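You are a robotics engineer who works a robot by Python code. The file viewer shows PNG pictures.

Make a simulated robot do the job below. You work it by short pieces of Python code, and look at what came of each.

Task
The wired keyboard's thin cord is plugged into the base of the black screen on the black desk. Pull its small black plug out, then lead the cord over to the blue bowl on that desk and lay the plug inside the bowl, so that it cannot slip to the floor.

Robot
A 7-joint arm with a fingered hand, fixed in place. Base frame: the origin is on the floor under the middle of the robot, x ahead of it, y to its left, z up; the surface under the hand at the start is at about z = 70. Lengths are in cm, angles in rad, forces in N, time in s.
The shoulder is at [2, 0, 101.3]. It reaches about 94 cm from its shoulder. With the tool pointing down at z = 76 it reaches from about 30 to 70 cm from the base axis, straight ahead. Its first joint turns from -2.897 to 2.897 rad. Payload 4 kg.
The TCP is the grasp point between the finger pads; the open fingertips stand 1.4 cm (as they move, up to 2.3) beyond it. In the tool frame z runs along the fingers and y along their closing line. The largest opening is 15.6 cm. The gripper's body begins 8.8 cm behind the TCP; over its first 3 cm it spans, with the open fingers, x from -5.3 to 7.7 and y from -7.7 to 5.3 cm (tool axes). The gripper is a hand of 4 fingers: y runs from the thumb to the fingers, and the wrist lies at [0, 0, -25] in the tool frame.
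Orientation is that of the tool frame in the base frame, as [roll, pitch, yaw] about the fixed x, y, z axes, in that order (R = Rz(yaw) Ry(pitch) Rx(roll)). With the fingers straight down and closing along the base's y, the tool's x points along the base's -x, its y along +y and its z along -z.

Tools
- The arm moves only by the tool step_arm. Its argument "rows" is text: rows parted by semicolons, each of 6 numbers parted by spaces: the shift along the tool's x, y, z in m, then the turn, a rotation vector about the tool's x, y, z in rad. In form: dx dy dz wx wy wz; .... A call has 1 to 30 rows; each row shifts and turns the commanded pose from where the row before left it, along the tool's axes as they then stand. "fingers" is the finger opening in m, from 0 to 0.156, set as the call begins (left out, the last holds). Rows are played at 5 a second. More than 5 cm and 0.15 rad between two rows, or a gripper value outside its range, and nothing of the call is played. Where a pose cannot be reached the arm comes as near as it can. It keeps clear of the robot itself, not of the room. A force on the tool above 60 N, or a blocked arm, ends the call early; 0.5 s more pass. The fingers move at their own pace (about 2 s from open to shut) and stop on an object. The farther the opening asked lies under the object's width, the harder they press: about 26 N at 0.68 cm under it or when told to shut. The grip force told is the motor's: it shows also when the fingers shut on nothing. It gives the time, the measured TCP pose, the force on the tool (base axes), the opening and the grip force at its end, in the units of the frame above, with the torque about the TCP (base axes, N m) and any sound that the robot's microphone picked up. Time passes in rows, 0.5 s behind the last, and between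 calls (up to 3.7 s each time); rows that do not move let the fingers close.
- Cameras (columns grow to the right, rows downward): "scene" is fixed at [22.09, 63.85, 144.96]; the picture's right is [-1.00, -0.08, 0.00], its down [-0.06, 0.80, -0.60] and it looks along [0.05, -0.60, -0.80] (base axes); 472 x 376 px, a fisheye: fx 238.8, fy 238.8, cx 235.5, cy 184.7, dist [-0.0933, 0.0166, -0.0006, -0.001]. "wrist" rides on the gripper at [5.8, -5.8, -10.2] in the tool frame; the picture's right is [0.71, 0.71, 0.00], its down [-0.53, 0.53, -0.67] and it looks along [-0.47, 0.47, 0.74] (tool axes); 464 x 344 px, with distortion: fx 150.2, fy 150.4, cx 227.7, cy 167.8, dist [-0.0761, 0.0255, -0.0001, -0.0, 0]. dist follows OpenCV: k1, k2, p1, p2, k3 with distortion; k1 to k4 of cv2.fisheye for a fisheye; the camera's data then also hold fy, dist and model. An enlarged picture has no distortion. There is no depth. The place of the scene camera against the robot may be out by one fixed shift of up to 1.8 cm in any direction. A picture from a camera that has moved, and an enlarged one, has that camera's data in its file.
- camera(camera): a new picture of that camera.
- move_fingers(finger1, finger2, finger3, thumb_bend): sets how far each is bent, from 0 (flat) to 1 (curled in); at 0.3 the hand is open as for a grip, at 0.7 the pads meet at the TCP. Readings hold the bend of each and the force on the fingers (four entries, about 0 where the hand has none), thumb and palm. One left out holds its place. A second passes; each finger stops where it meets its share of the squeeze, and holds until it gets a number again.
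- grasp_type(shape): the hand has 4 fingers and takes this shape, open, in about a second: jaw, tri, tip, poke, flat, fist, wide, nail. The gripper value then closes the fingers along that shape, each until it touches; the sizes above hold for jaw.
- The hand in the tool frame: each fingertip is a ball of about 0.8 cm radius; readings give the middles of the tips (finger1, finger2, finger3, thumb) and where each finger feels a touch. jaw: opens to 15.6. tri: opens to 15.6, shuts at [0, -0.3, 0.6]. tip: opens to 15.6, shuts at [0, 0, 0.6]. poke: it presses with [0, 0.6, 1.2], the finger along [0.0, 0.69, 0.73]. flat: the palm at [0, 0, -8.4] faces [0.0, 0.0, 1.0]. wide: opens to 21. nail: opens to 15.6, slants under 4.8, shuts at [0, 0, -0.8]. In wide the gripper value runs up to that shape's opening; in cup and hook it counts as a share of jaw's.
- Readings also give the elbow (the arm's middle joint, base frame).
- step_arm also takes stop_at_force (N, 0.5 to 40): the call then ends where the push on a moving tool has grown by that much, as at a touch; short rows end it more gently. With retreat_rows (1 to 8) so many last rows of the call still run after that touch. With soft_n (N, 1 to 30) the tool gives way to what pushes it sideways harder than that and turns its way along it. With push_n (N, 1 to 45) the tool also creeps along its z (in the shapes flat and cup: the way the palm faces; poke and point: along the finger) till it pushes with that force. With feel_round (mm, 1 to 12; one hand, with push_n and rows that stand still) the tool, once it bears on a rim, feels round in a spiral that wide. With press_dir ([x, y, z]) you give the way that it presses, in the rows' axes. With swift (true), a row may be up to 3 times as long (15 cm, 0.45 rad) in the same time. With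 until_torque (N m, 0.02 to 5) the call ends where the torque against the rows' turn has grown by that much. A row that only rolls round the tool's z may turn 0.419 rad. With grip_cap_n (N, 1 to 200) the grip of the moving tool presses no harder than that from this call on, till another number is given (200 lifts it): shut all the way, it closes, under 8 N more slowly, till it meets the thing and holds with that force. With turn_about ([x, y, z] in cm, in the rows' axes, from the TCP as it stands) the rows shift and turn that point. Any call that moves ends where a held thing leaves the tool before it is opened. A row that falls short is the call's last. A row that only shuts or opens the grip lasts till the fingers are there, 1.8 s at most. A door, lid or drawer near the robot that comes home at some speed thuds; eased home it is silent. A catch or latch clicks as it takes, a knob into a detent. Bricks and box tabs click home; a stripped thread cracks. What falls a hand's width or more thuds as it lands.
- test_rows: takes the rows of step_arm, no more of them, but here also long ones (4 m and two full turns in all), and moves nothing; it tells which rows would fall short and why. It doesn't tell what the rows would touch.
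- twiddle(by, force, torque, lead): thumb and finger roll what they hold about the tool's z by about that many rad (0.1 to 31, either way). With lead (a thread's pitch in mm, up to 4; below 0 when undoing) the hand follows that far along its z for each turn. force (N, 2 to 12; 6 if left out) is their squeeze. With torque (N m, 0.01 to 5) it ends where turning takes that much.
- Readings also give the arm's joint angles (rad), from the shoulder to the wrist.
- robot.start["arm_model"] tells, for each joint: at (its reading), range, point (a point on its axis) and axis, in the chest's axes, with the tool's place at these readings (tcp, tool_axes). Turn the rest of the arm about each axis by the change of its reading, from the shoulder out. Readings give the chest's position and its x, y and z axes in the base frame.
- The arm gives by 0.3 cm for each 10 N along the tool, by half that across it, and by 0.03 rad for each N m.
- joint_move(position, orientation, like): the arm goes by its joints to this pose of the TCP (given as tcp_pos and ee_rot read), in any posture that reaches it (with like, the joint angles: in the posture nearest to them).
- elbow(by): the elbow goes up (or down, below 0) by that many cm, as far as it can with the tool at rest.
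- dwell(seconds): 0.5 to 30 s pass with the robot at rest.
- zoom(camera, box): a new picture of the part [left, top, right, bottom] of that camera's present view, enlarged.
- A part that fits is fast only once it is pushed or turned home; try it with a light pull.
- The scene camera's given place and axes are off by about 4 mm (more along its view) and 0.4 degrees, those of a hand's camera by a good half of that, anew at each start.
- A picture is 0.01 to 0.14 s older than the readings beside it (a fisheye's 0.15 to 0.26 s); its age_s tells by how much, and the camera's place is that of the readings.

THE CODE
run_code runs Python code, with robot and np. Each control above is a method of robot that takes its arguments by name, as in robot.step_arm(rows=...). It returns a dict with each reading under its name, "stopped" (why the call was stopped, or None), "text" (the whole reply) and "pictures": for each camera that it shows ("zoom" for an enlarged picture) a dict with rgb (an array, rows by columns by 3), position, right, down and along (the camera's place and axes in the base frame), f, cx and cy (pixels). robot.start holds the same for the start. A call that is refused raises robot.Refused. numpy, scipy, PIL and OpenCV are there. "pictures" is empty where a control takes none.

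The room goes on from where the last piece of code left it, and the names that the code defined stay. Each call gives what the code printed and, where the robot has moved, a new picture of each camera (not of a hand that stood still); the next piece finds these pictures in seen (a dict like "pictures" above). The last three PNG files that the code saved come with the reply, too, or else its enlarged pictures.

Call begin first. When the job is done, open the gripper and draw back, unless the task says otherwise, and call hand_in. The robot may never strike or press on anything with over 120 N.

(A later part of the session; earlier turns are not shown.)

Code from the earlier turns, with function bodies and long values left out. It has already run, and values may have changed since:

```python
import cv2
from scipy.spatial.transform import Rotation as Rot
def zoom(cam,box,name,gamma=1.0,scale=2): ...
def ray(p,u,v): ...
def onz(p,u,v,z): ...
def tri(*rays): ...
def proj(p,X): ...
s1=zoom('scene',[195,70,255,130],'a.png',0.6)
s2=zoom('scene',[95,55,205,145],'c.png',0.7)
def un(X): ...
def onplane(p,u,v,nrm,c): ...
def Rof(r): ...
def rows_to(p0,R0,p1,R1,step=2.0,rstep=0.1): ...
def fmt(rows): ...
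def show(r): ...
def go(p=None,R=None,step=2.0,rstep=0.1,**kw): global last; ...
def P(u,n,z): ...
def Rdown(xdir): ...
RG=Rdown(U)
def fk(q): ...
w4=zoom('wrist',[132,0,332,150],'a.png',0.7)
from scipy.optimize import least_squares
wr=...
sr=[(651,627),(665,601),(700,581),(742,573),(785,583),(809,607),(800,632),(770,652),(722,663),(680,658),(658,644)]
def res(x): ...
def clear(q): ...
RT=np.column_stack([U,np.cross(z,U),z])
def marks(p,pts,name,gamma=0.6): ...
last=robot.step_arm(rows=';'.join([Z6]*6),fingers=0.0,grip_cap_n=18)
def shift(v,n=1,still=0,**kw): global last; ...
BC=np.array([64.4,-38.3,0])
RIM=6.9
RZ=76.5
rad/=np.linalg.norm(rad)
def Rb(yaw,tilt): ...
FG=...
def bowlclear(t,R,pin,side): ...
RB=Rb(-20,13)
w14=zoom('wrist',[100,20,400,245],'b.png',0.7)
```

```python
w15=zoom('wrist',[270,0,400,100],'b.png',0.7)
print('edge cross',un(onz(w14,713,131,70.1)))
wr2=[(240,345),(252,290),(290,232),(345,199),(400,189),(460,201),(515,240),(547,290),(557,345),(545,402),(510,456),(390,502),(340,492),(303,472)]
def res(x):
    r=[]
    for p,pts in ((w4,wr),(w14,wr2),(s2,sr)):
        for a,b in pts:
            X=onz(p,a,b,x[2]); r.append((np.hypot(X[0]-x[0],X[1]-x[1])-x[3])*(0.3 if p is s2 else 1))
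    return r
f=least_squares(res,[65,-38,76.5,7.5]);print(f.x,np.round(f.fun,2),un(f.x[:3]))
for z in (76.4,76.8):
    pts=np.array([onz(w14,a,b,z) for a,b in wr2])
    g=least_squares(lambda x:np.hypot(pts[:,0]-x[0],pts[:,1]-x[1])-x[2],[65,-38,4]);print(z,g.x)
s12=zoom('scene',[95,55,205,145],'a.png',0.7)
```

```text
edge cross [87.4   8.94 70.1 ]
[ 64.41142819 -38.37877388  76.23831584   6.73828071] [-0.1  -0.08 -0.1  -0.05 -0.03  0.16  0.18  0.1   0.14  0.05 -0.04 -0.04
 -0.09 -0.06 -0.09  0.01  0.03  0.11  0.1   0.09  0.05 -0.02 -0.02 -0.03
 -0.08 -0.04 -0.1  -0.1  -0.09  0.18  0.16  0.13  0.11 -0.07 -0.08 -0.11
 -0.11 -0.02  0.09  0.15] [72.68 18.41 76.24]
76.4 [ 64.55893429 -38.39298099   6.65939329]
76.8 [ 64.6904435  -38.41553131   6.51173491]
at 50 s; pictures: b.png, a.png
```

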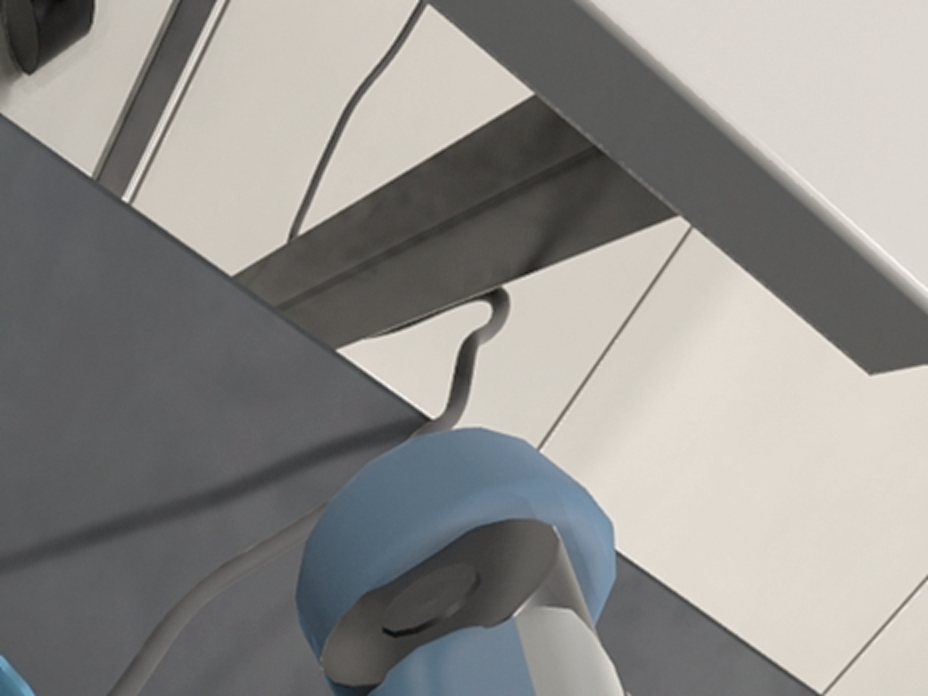

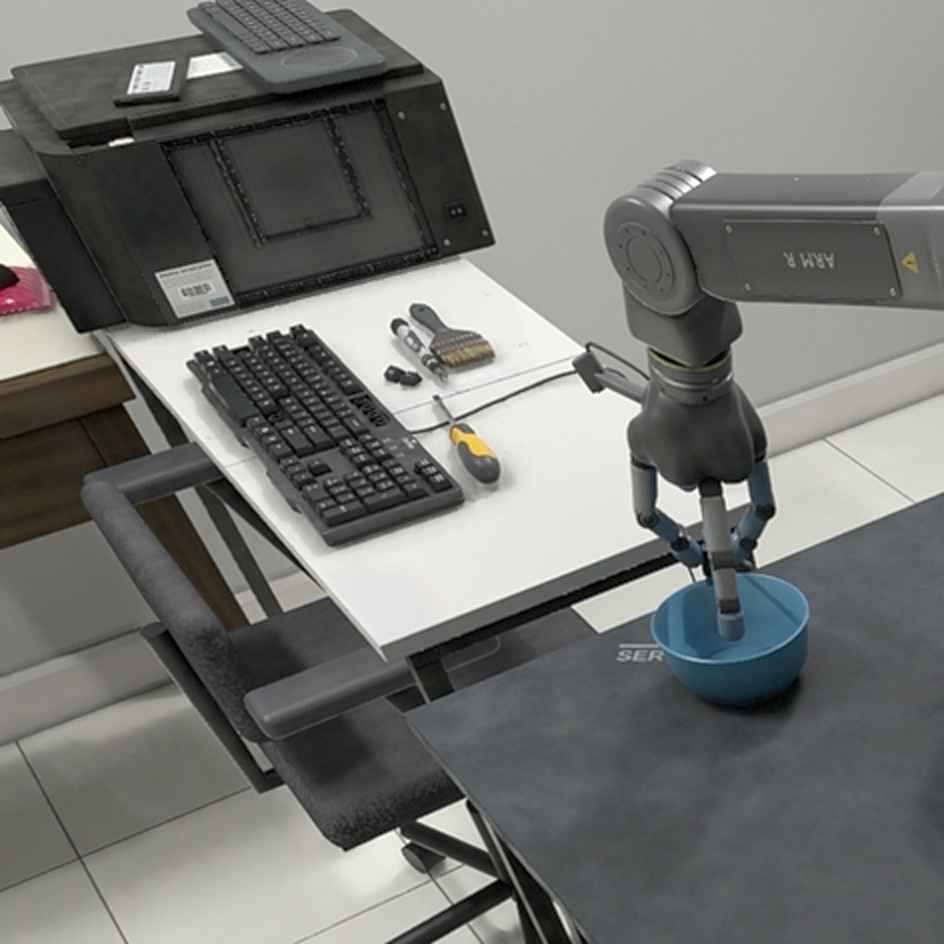

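```python
BC=np.array([64.42,-38.38,0]);RIM=6.8;RZ=76.35
T0=BC-RB[:,1]*[0.5,0.5,0]
for zz in (80,79,78,77,76,75,74): print(zz,bowlclear(T0+[0,0,zz],RB,'closed','b26'),bowlclear(T0+[0,0,zz],RB,'open','b06'))
go(T0+[0,0,77.5],RB,step=0.7,stop_at_force=3); print(clear(last['joint angles']))
s13=zoom('scene',[150,75,200,125],'a.png',0.7)
w16=zoom('wrist',[100,20,400,245],'b.png',0.7)
```

```text
80 [4.4, 5.3, 1.6, 4.8] [6.8, 4.6, 4.1, 4.1]
79 [3.5, 4.5, 1.1, 4.3] [5.9, 4.0, 3.6, 3.5]
78 [2.6, 3.8, 1.1, 3.8] [5.2, 3.3, 3.3, 3.0]
77 [1.9, 3.0, 1.0, 3.3] [4.4, 2.5, 2.8, 2.6]
76 [1.4, 2.2, 0.9, 2.7] [3.8, 1.8, 2.4, 2.2]
75 [1.0, 1.4, 0.7, 2.1] [3.1, 1.0, 1.9, 1.6]
74 [0.6, 0.8, 0.5, 1.5] [2.3, 0.3, 1.4, 1.1]
t 52.2 pos [64.86, -38.21, 77.62] un [72.88 18.84 77.62] rot [-3.011, -0.184, -1.151] F [-0.2, 0.8, -0.7] M [-0.02, 0.0, -0.02] open 1.27 gf 18.3 stop None
   q [0.752, 1.295, 0.67, 0.63, 2.44, -1.122, -0.787] elbow [ 33.3    4.89 107.35] ff [0.1, 16.3, 0.1, 0.1, 16.3, 0.0]
   ! touch: [-, [0.04, 0.96, 0.53], -, [-0.04, -0.71, 0.67]]
[14.9, 17.7, 27.5]
at 52 s; pictures: scene, wrist, a.png, b.png
```

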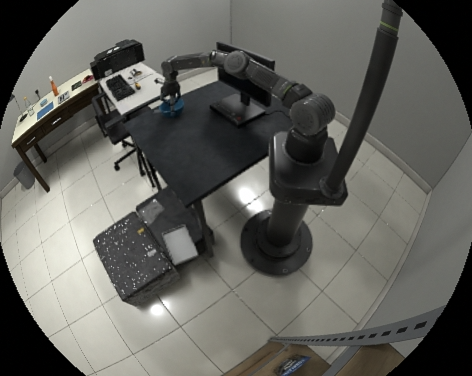

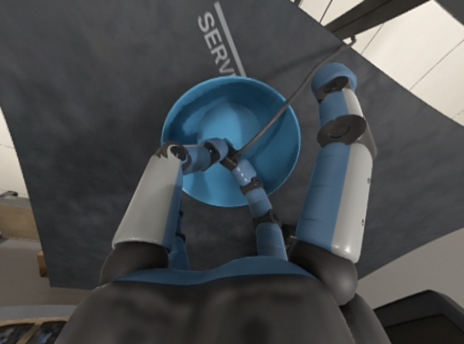

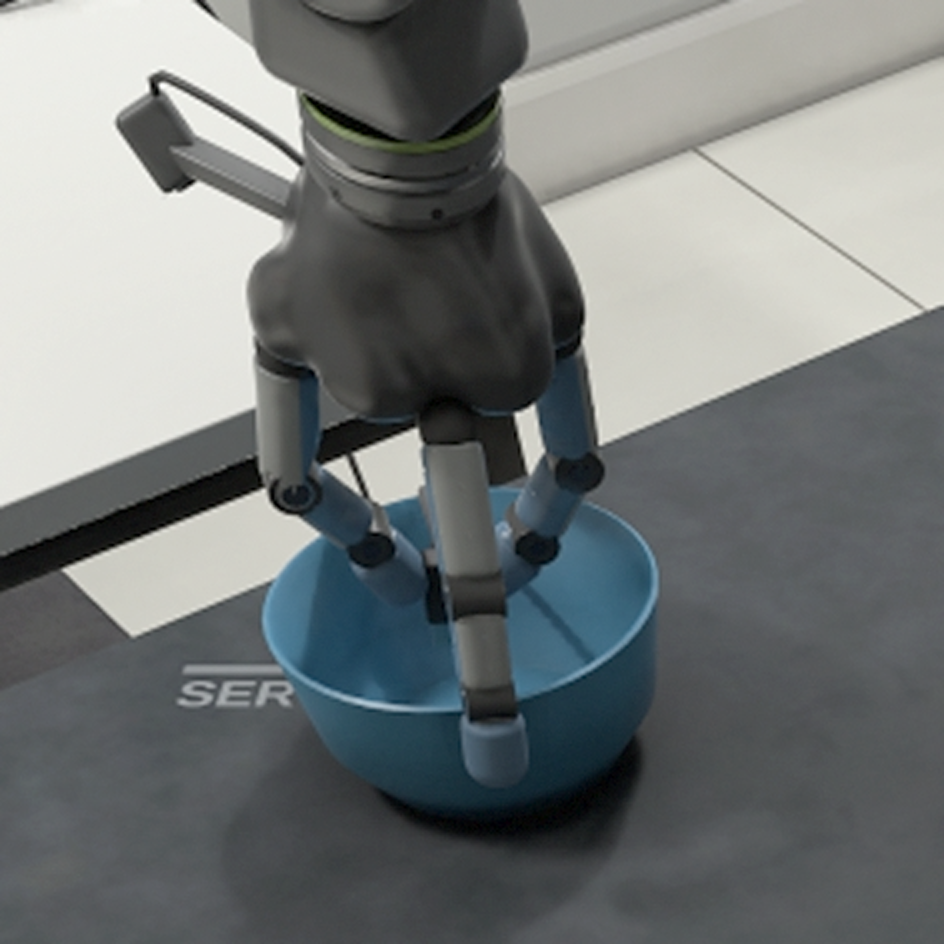

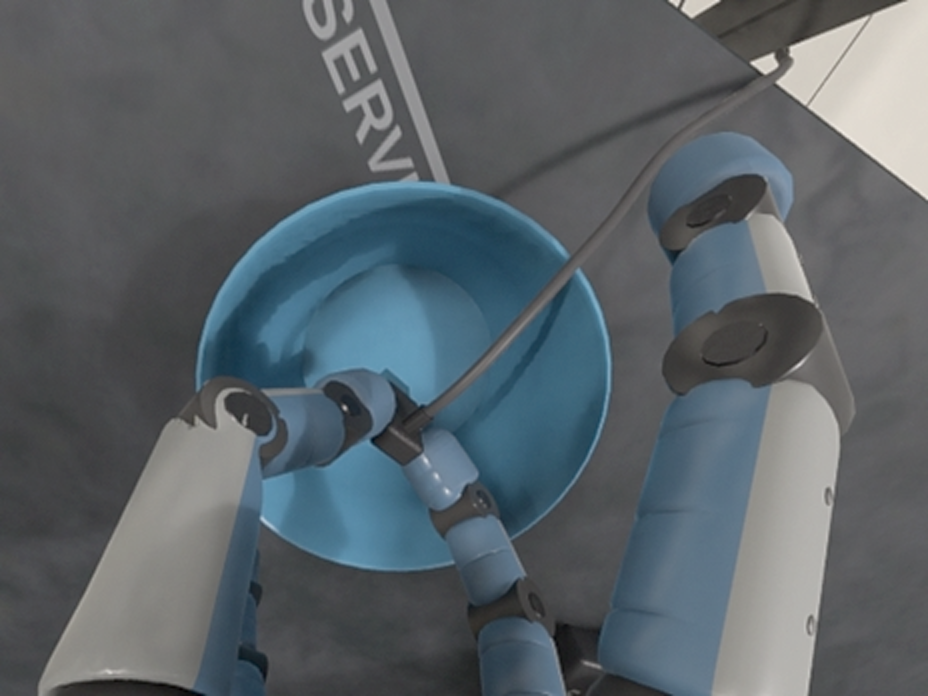

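```python
last=robot.move_fingers(finger1=0.05,finger3=0.05);show(last);print(last['fingertips'],last['bend'])
w17=zoom('wrist',[100,20,400,245],'b.png',0.7)
```

```text
t 53.2 pos [64.88, -38.16, 77.59] un [72.86 18.89 77.59] rot [-3.011, -0.184, -1.151] F [0.7, -0.5, -0.4] M [0.01, 0.02, -0.01] open 9.88 gf 16.7 stop None
   q [0.75, 1.297, 0.67, 0.63, 2.44, -1.122, -0.785] elbow [ 33.3    4.89 107.35] ff [0.0, 16.3, 0.0, 0.1, 16.2, 0.1]
   ! touch: [-, [0.01, 1.03, 0.48], -, [-0.04, -0.73, 0.61]]
[[11.16, 0.04, -1.05], [0.01, 1.38, 0.46], [-10.9, 0.03, -0.66], [-0.05, -1.11, 0.63]] [0.07, 0.67, 0.1, 0.67]
at 53 s; pictures: scene, wrist, b.png
```

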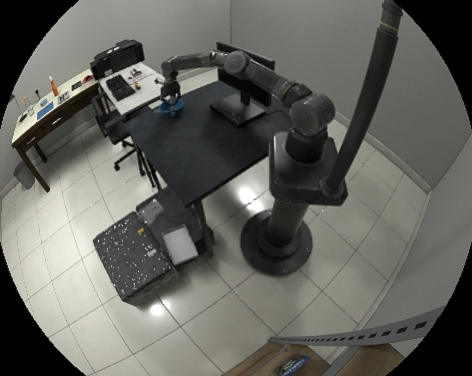

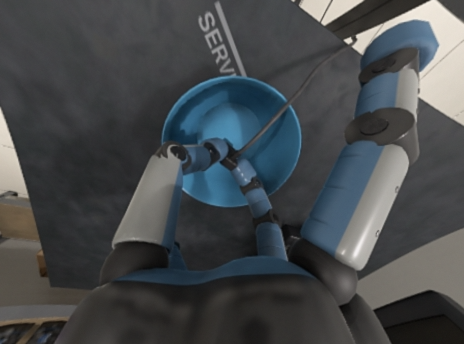

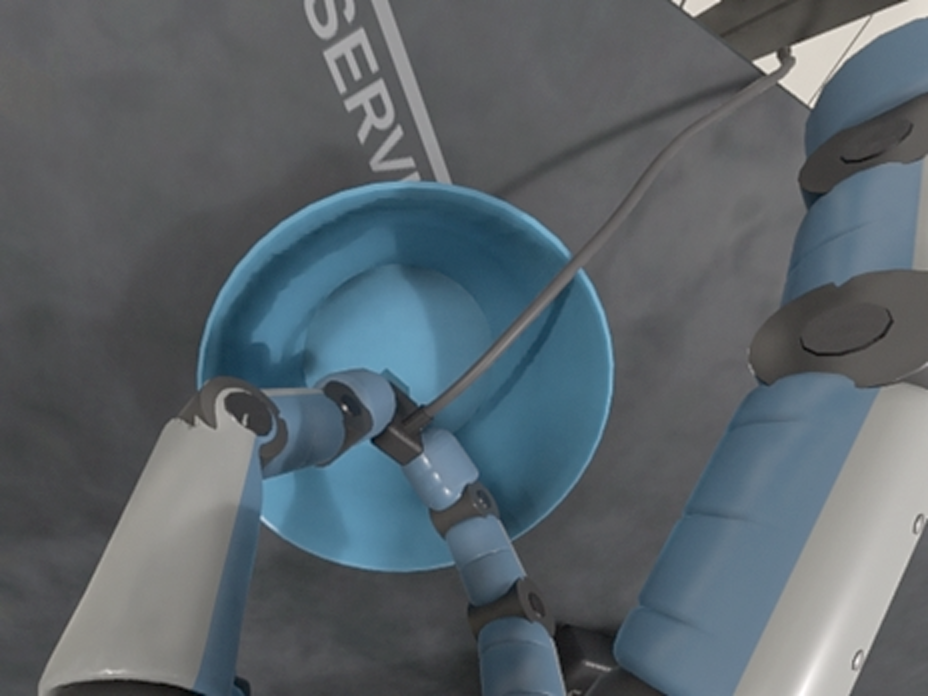

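```python
T1=BC-RB[:,1]*[0.5,0.5,0]-RB[:,0]*[0.6,0.6,0]
print(bowlclear(T1+[0,0,74],RB,'closed','b06'),bowlclear(T1+[0,0,74],RB,'open','b06'))
go(T1+[0,0,75.0],RB,step=0.5,stop_at_force=3)
if not last['stopped']:
    go(T1+[0,0,74.1],RB,step=0.2,stop_at_force=2.5)
s14=zoom('scene',[150,75,200,125],'a.png',0.7)
w18=zoom('wrist',[100,20,400,245],'b.png',0.7)
```

```text
[1.9, 0.7, 1.9, 1.4] [1.9, 0.2, 1.9, 1.0]
t 54.9 pos [64.68, -37.48, 74.96] un [72.24 19.23 74.96] rot [-3.016, -0.191, -1.15] F [0.1, 0.0, 0.4] M [0.0, 0.01, 0.0] open 10.16 gf 15.7 stop None
   q [0.764, 1.3, 0.658, 0.705, 2.419, -1.052, -0.747] elbow [ 33.14   4.09 106.99] ff [0.0, 16.3, 0.0, 0.0, 16.2, 0.0]
   ! touch: [-, [-0.03, 1.07, 0.48], -, [-0.04, -0.55, 0.64]]
t 56.4 pos [64.53, -37.59, 74.11] un [72.21 19.05 74.11] rot [-3.016, -0.189, -1.14] F [0.4, -0.9, 0.0] M [0.0, 0.02, 0.01] open 10.16 gf 16.7 stop None
   q [0.763, 1.319, 0.66, 0.696, 2.416, -1.044, -0.759] elbow [ 33.88   4.19 106.59] ff [0.1, 16.4, 0.0, 0.1, 16.4, 0.0]
   ! touch: [-, [-0.04, 0.97, 0.47], -, [0.06, -0.71, 0.58]]
at 56 s; pictures: scene, wrist, a.png, b.png
```

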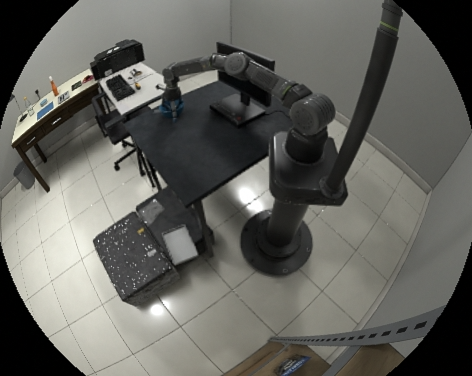

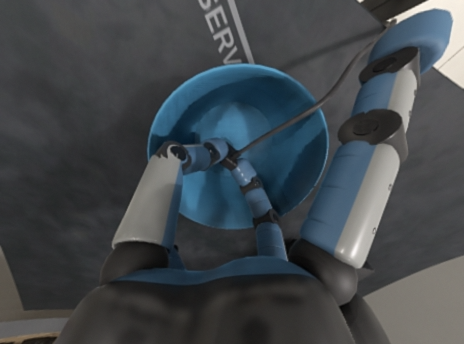

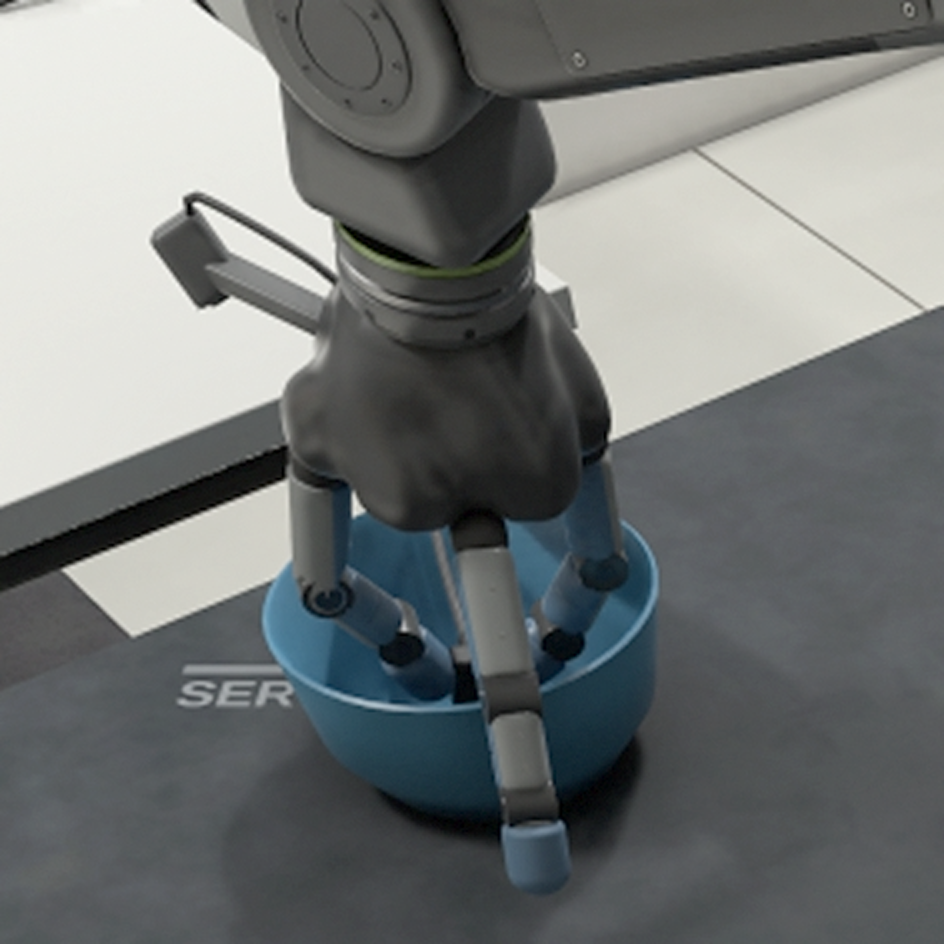

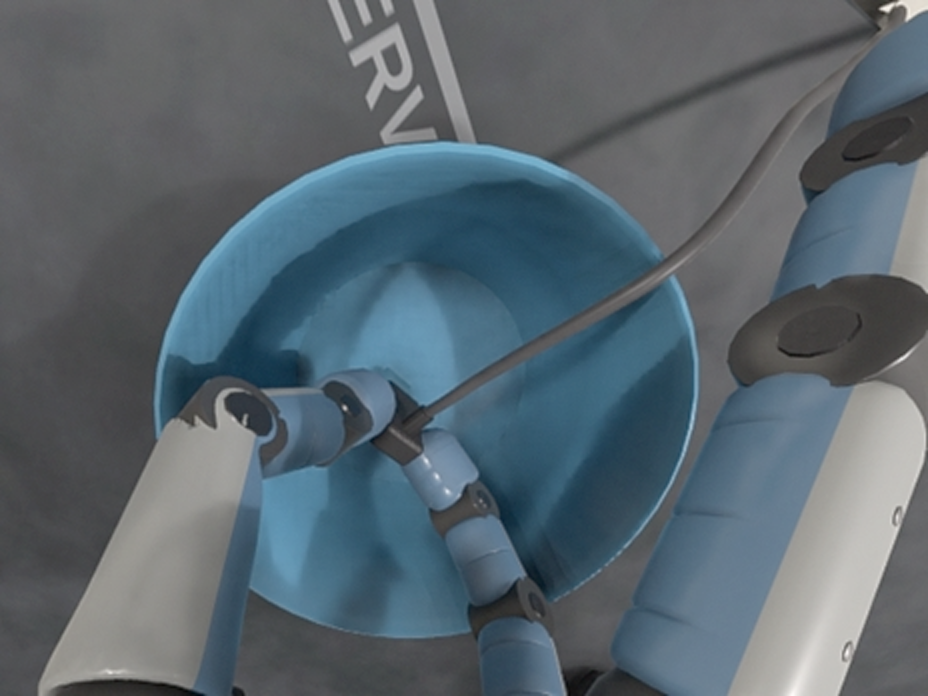

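```python
shift([0,0,-0.6],5,stop_at_force=2.0)
w19=zoom('wrist',[170,100,300,200],'b.png',0.7)
```

```text
t 57.5 pos [64.55, -37.61, 74.07] un [72.24 19.05 74.07] rot [-3.016, -0.19, -1.14] F [0.1, 0.2, 1.1] M [-0.03, -0.02, -0.03] open 10.16 gf 16.9 stop stopped in row 3: the force on the tool changed by as much as was asked; the commanded pose now lies on the row's line, as far along as the tool got
   q [0.763, 1.321, 0.661, 0.693, 2.414, -1.044, -0.759] elbow [ 33.64   4.58 106.74] ff [0.0, 16.8, 0.1, 0.1, 16.8, 0.0]
   ! touch: [-, [-0.04, 1.03, 0.47], -, [-0.08, -0.58, 0.6]]
at 58 s; pictures: scene, wrist, b.png
```

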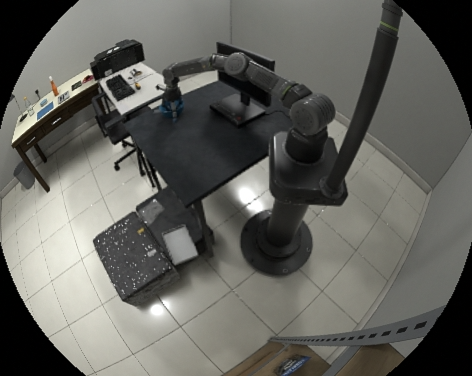

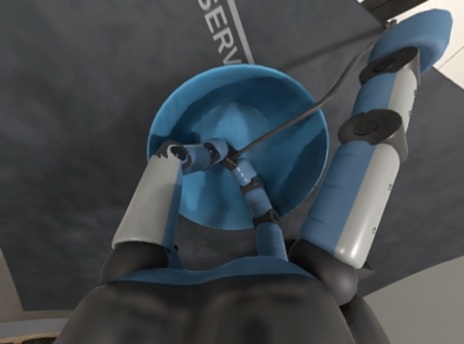

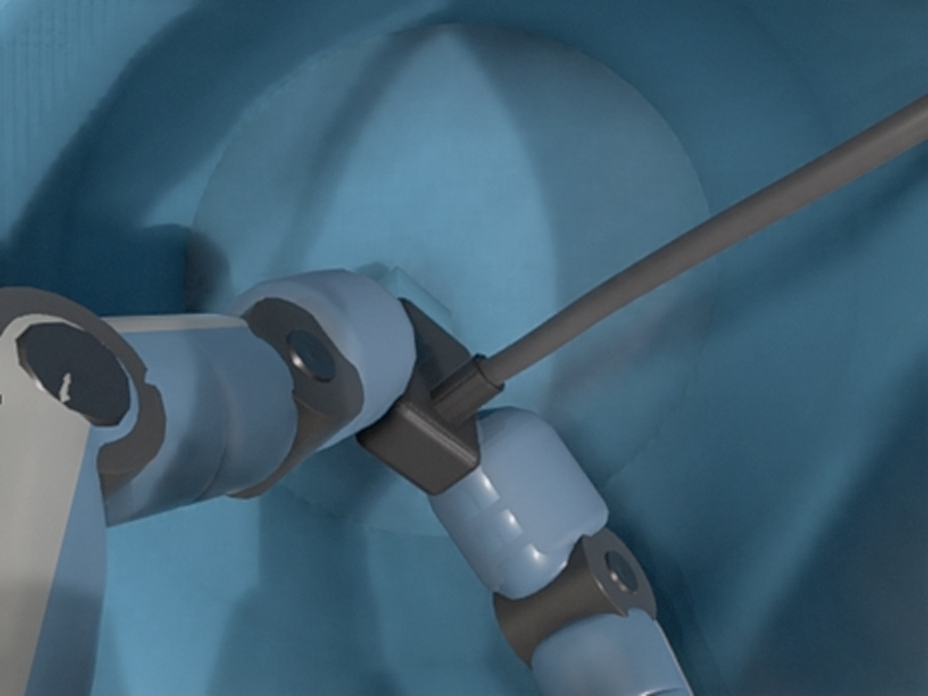

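```python
last=robot.move_fingers(finger2=0.625,thumb_bend=0.62);show(last);print(last['fingertips'],last['bend'])
w20=zoom('wrist',[100,20,400,245],'a.png',0.7)
last=robot.dwell(seconds=3);show(last)
w21=zoom('wrist',[100,20,400,245],'b.png',0.7)
```

```text
t 58.5 pos [64.44, -37.72, 74.01] un [72.24 18.89 74.01] rot [-3.016, -0.189, -1.14] F [-0.1, 0.8, 0.0] M [0.0, -0.01, -0.01] open 10.37 gf 0.1 stop None
   q [0.766, 1.318, 0.661, 0.703, 2.414, -1.04, -0.757] elbow [ 33.68   4.15 106.46] ff [0.0, 0.0, 0.0, 0.0, 0.0, 0.0]
[[11.53, 0.08, -1.2], [-0.02, 2.39, 0.59], [-11.21, -0.01, -1.13], [-0.02, -2.41, 0.66]] [0.03, 0.62, 0.07, 0.62]
t 61.5 pos [64.44, -37.72, 74.01] un [72.24 18.89 74.01] rot [-3.016, -0.189, -1.14] F [0.0, -0.6, 0.1] M [0.0, 0.03, 0.04] open 10.37 gf 0.0 stop None
   q [0.766, 1.318, 0.661, 0.703, 2.414, -1.04, -0.757] elbow [ 33.68   4.15 106.46] ff [0.0, 0.0, 0.1, 0.0, 0.0, 0.0]
at 62 s; pictures: scene, wrist, a.png, b.png
```

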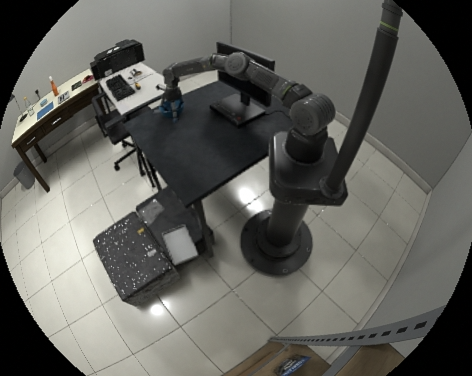

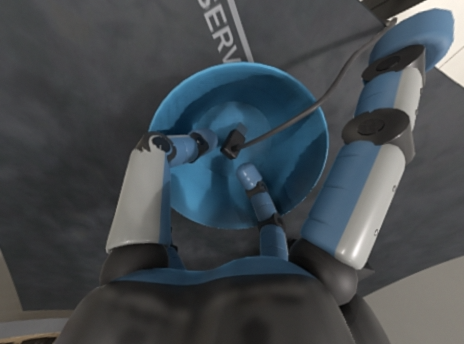

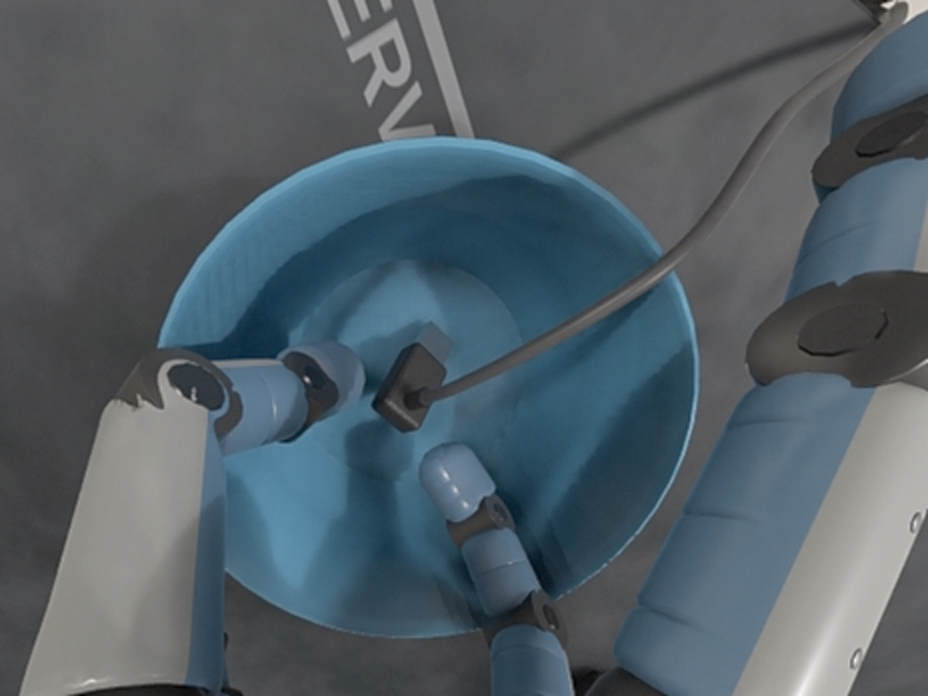

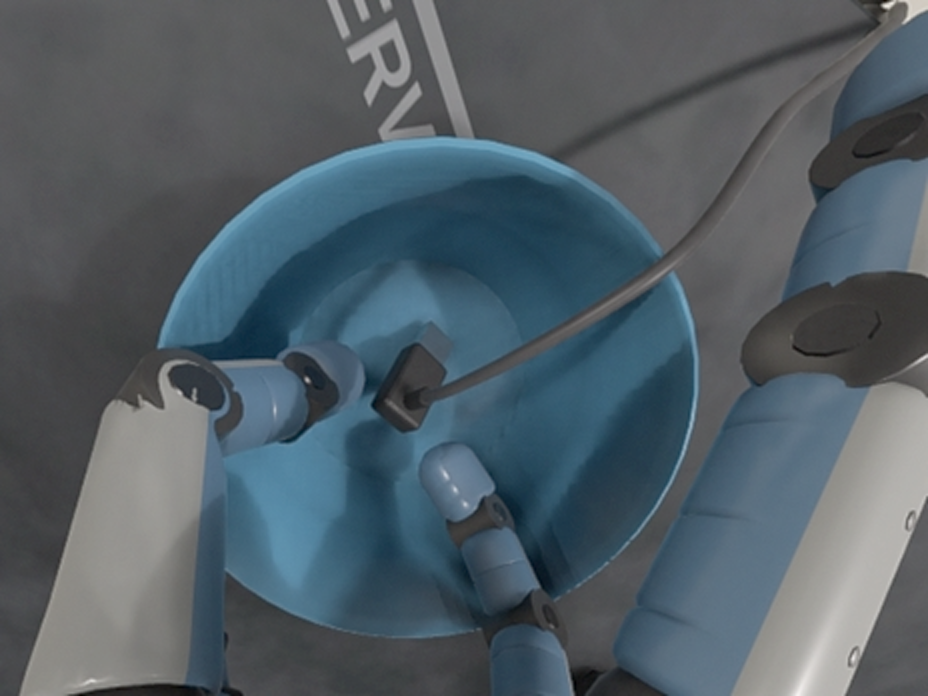

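```python
t=np.array(last['tcp_pos'])
go(t+[0,0,4]-rad*0.3,RB,step=0.6,stop_at_force=3)
if not last['stopped']:
    go(t+[0,0,12]-rad*2,RB,step=1.0,stop_at_force=4)
print(clear(last['joint angles']))
s15=zoom('scene',[150,80,200,130],'a.png',0.7)
w22=zoom('wrist',[150,40,350,190],'b.png',0.7)
```

```text
t 63.6 pos [64.26, -37.46, 78.04] un [71.93 18.95 78.04] rot [-3.012, -0.192, -1.147] F [0.0, -0.3, 0.5] M [0.01, -0.02, 0.03] open 10.37 gf 0.0 stop None
   q [0.782, 1.246, 0.681, 0.735, 2.419, -1.087, -0.744] elbow [ 33.07   3.81 108.92] ff [0.0, 0.1, 0.0, 0.0, 0.0, 0.0]
t 67.4 pos [62.83, -36.81, 86.17] un [70.46 18.4  86.17] rot [-3.013, -0.192, -1.147] F [-0.3, 0.2, -1.1] M [0.01, 0.04, 0.02] open 10.37 gf 0.0 stop None
   q [0.84, 1.082, 0.728, 0.845, 2.44, -1.168, -0.724] elbow [ 31.84   2.64 114.02] ff [0.0, 0.0, 0.1, 0.0, 0.0, 0.0]
[14.2, 17.7, 27.2]
at 67 s; pictures: scene, wrist, a.png, b.png
```

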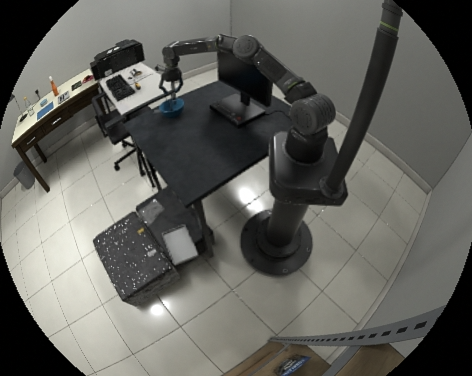

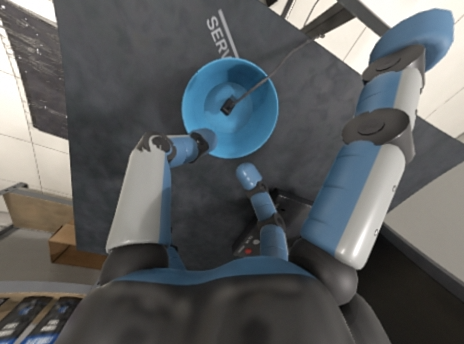

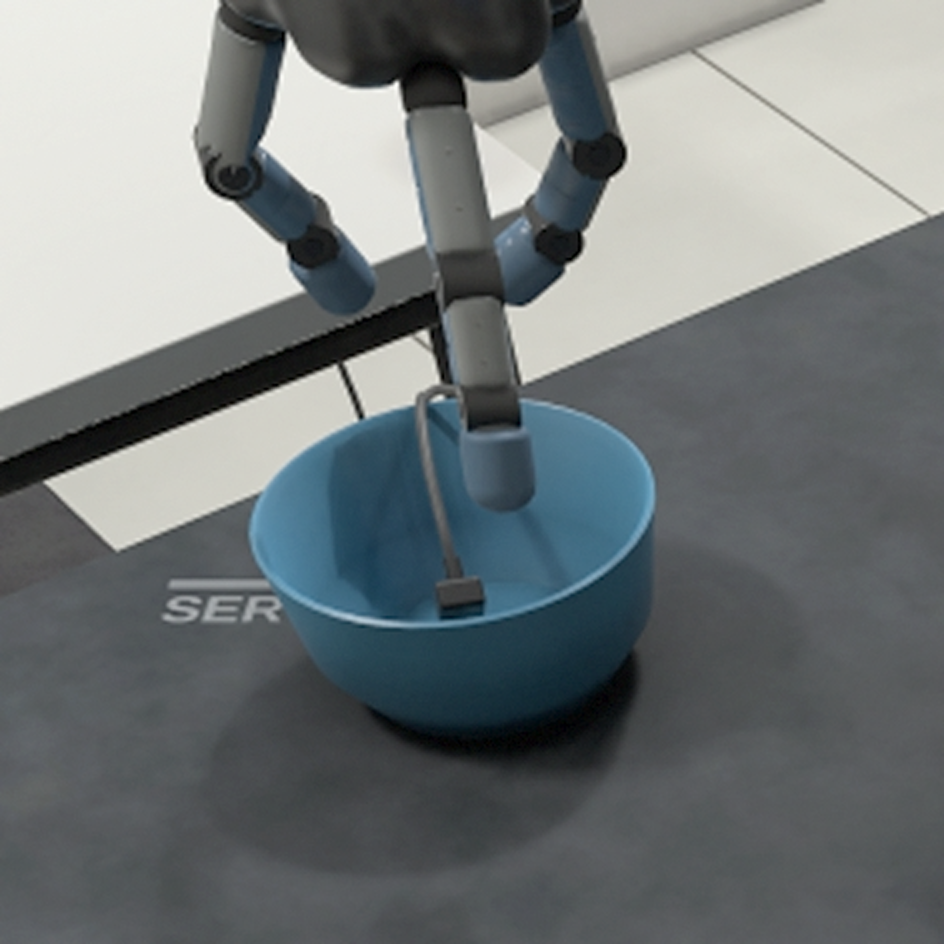

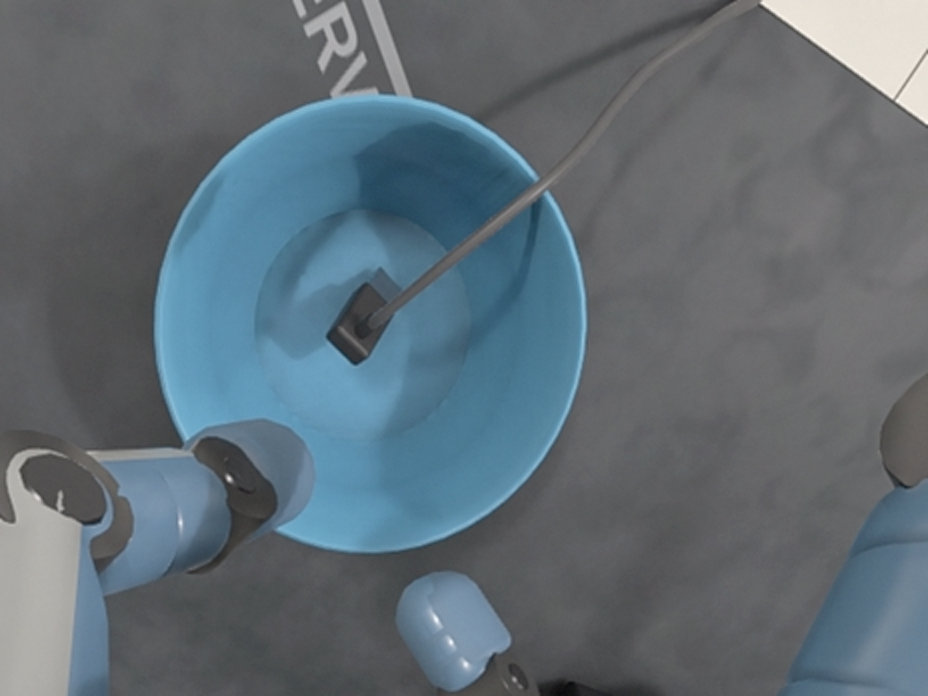

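```python
print('plug head',tri(ray(s15,460,594),ray(w22,349,349)))
go(P(64,19,96),RB,step=1.5)
last=robot.grasp_type(shape='jaw');show(last)
print(clear(last['joint angles']))
a1=zoom('wrist',[170,20,300,120],'a.png',0.7)
last=robot.dwell(seconds=30);show(last)
a2=zoom('wrist',[170,20,300,120],'b.png',0.7)
s16=zoom('scene',[95,45,295,145],'c.png',0.7)
```

```text
plug head (array([ 64.81009224, -37.56293696,  73.62924813]), [0.29, 0.29])
t 69.6 pos [58.52, -31.77, 95.83] un [63.84 18.92 95.83] rot [-3.021, -0.183, -1.147] F [0.6, 0.0, 0.0] M [0.02, -0.02, -0.01] open 10.37 gf 0.0 stop None
   q [0.951, 0.798, 0.817, 1.124, 2.512, -1.225, -0.641] elbow [ 26.67  -0.21 122.2 ] ff [0.1, 0.0, 0.0, 0.0, 0.1, 0.0]
t 70.5 pos [58.53, -31.76, 95.82] un [63.84 18.93 95.82] rot [-3.021, -0.182, -1.147] F [0.5, -0.2, -0.9] M [0.02, -0.04, 0.0] open 14.63 gf 0.1 stop None
   q [0.951, 0.798, 0.817, 1.122, 2.512, -1.225, -0.641] elbow [ 26.67  -0.21 122.2 ] ff [0.0, 0.0, 0.0, 0.0, 0.0, 0.0]
[18.6, 22.2, 28.4]
t 100.6 pos [58.53, -31.77, 95.82] un [63.85 18.92 95.82] rot [-3.021, -0.182, -1.147] F [-0.8, -0.5, 0.3] M [-0.03, 0.0, -0.01] open 15.51 gf 0.1 stop None
   q [0.951, 0.798, 0.817, 1.122, 2.512, -1.225, -0.641] elbow [ 26.67  -0.21 122.2 ] ff [0.0, 0.0, 0.0, 0.0, 0.1, 0.1]
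at 101 s; pictures: scene, wrist, a.png, b.png, c.png
```

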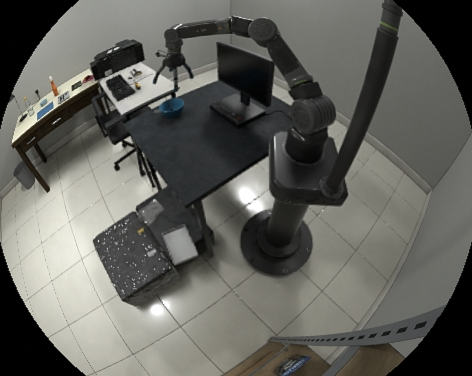

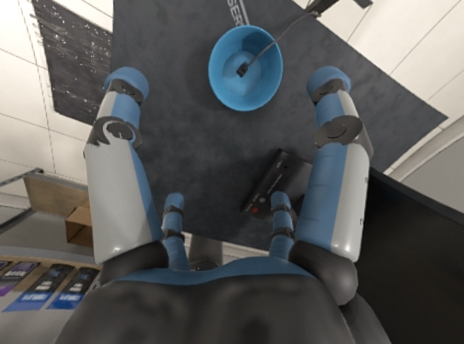

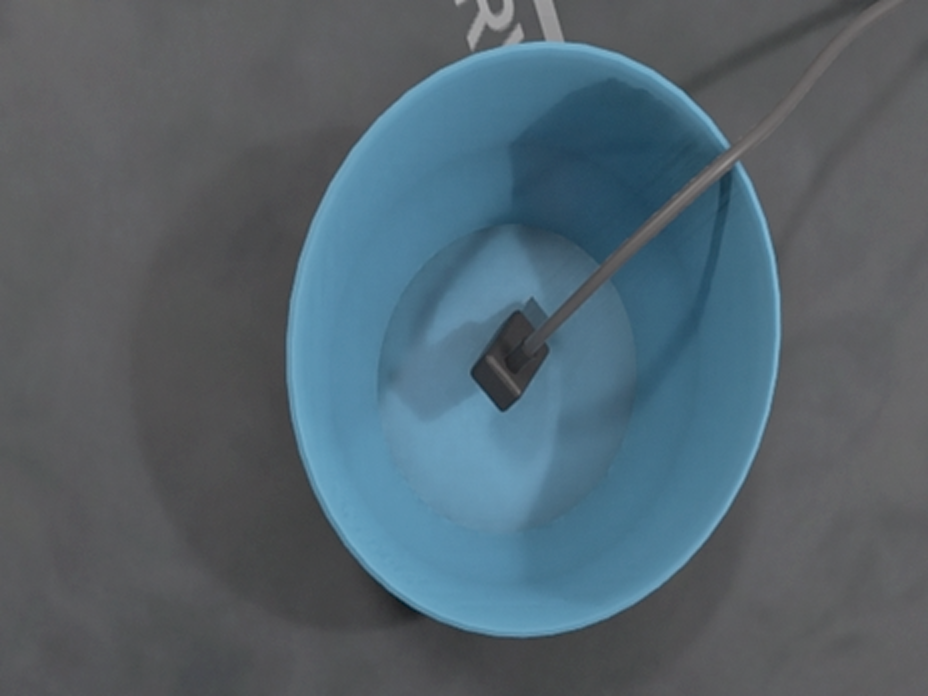

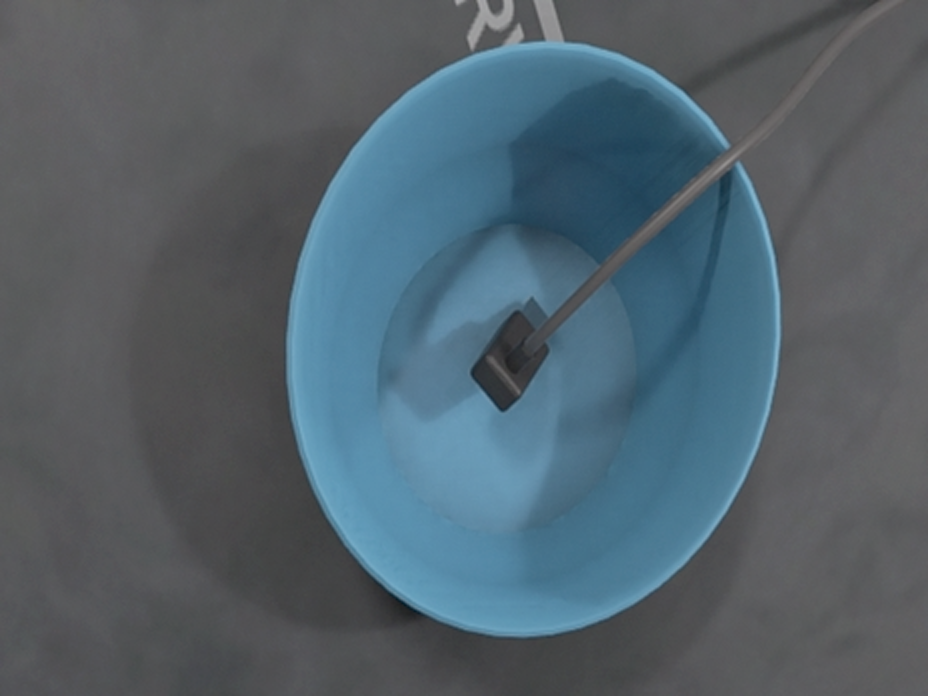

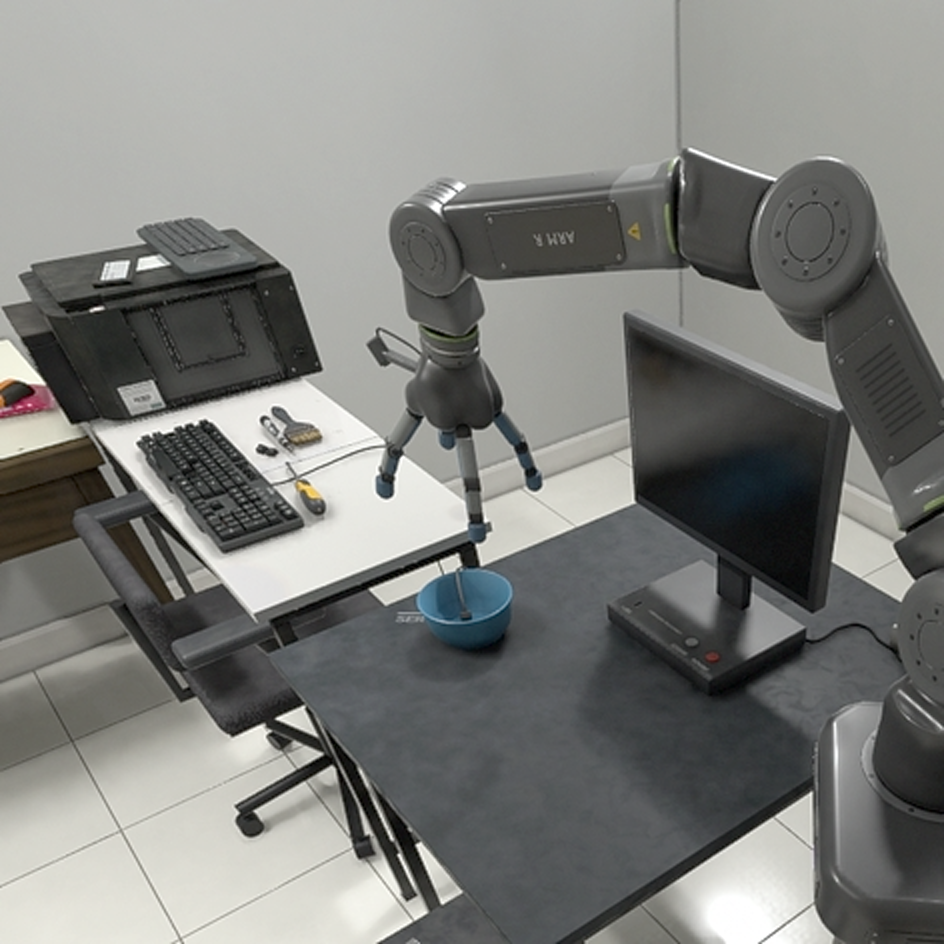

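```python
e1=zoom('scene',[195,70,255,130],'a.png',0.6)
e2=zoom('scene',[95,55,205,145],'b.png',0.7)
def sh(a,b,box):
    x0,y0,x1,y1=[v//2 for v in box]
    g=lambda p:cv2.cvtColor(p['rgb'],cv2.COLOR_RGB2GRAY)[y0:y1,x0:x1].astype(np.float32)
    return np.round(cv2.phaseCorrelate(g(a),g(b))[0],2)
print('base',sh(s1,e1,(480,660,800,940)),'bowl',sh(s2,e2,(600,600,840,760)),'keyboard',sh(s2,e2,(170,300,520,560)))
```

```text
base [-0.01 -0.03] bowl [-0.01  0.06] keyboard [-0.    0.51]
at 101 s; pictures: a.png, b.png
```

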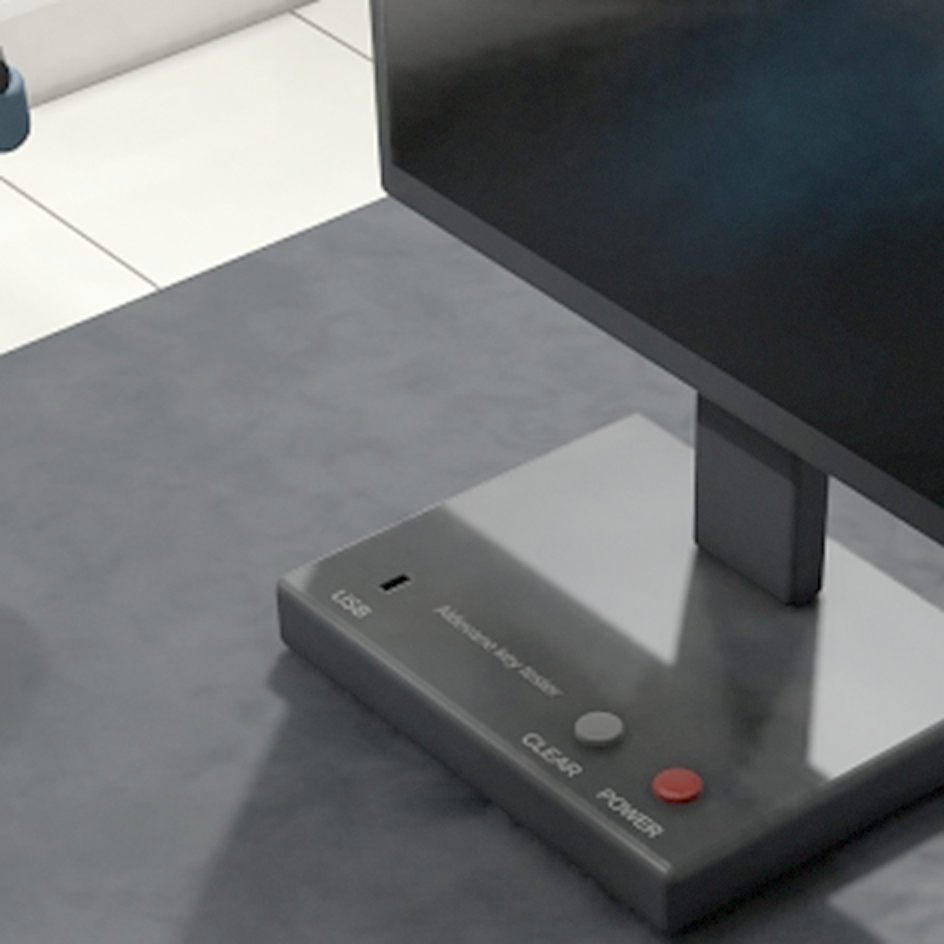

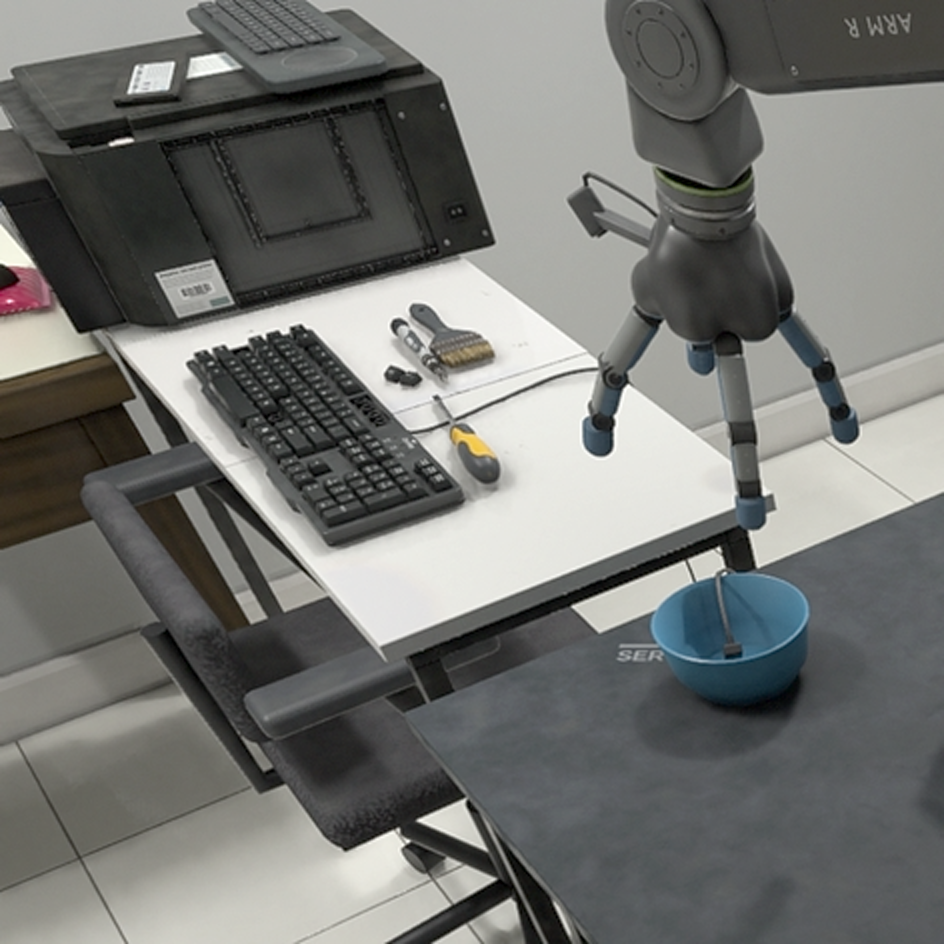

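Request:
hand_in()

```text
Handed in.
```

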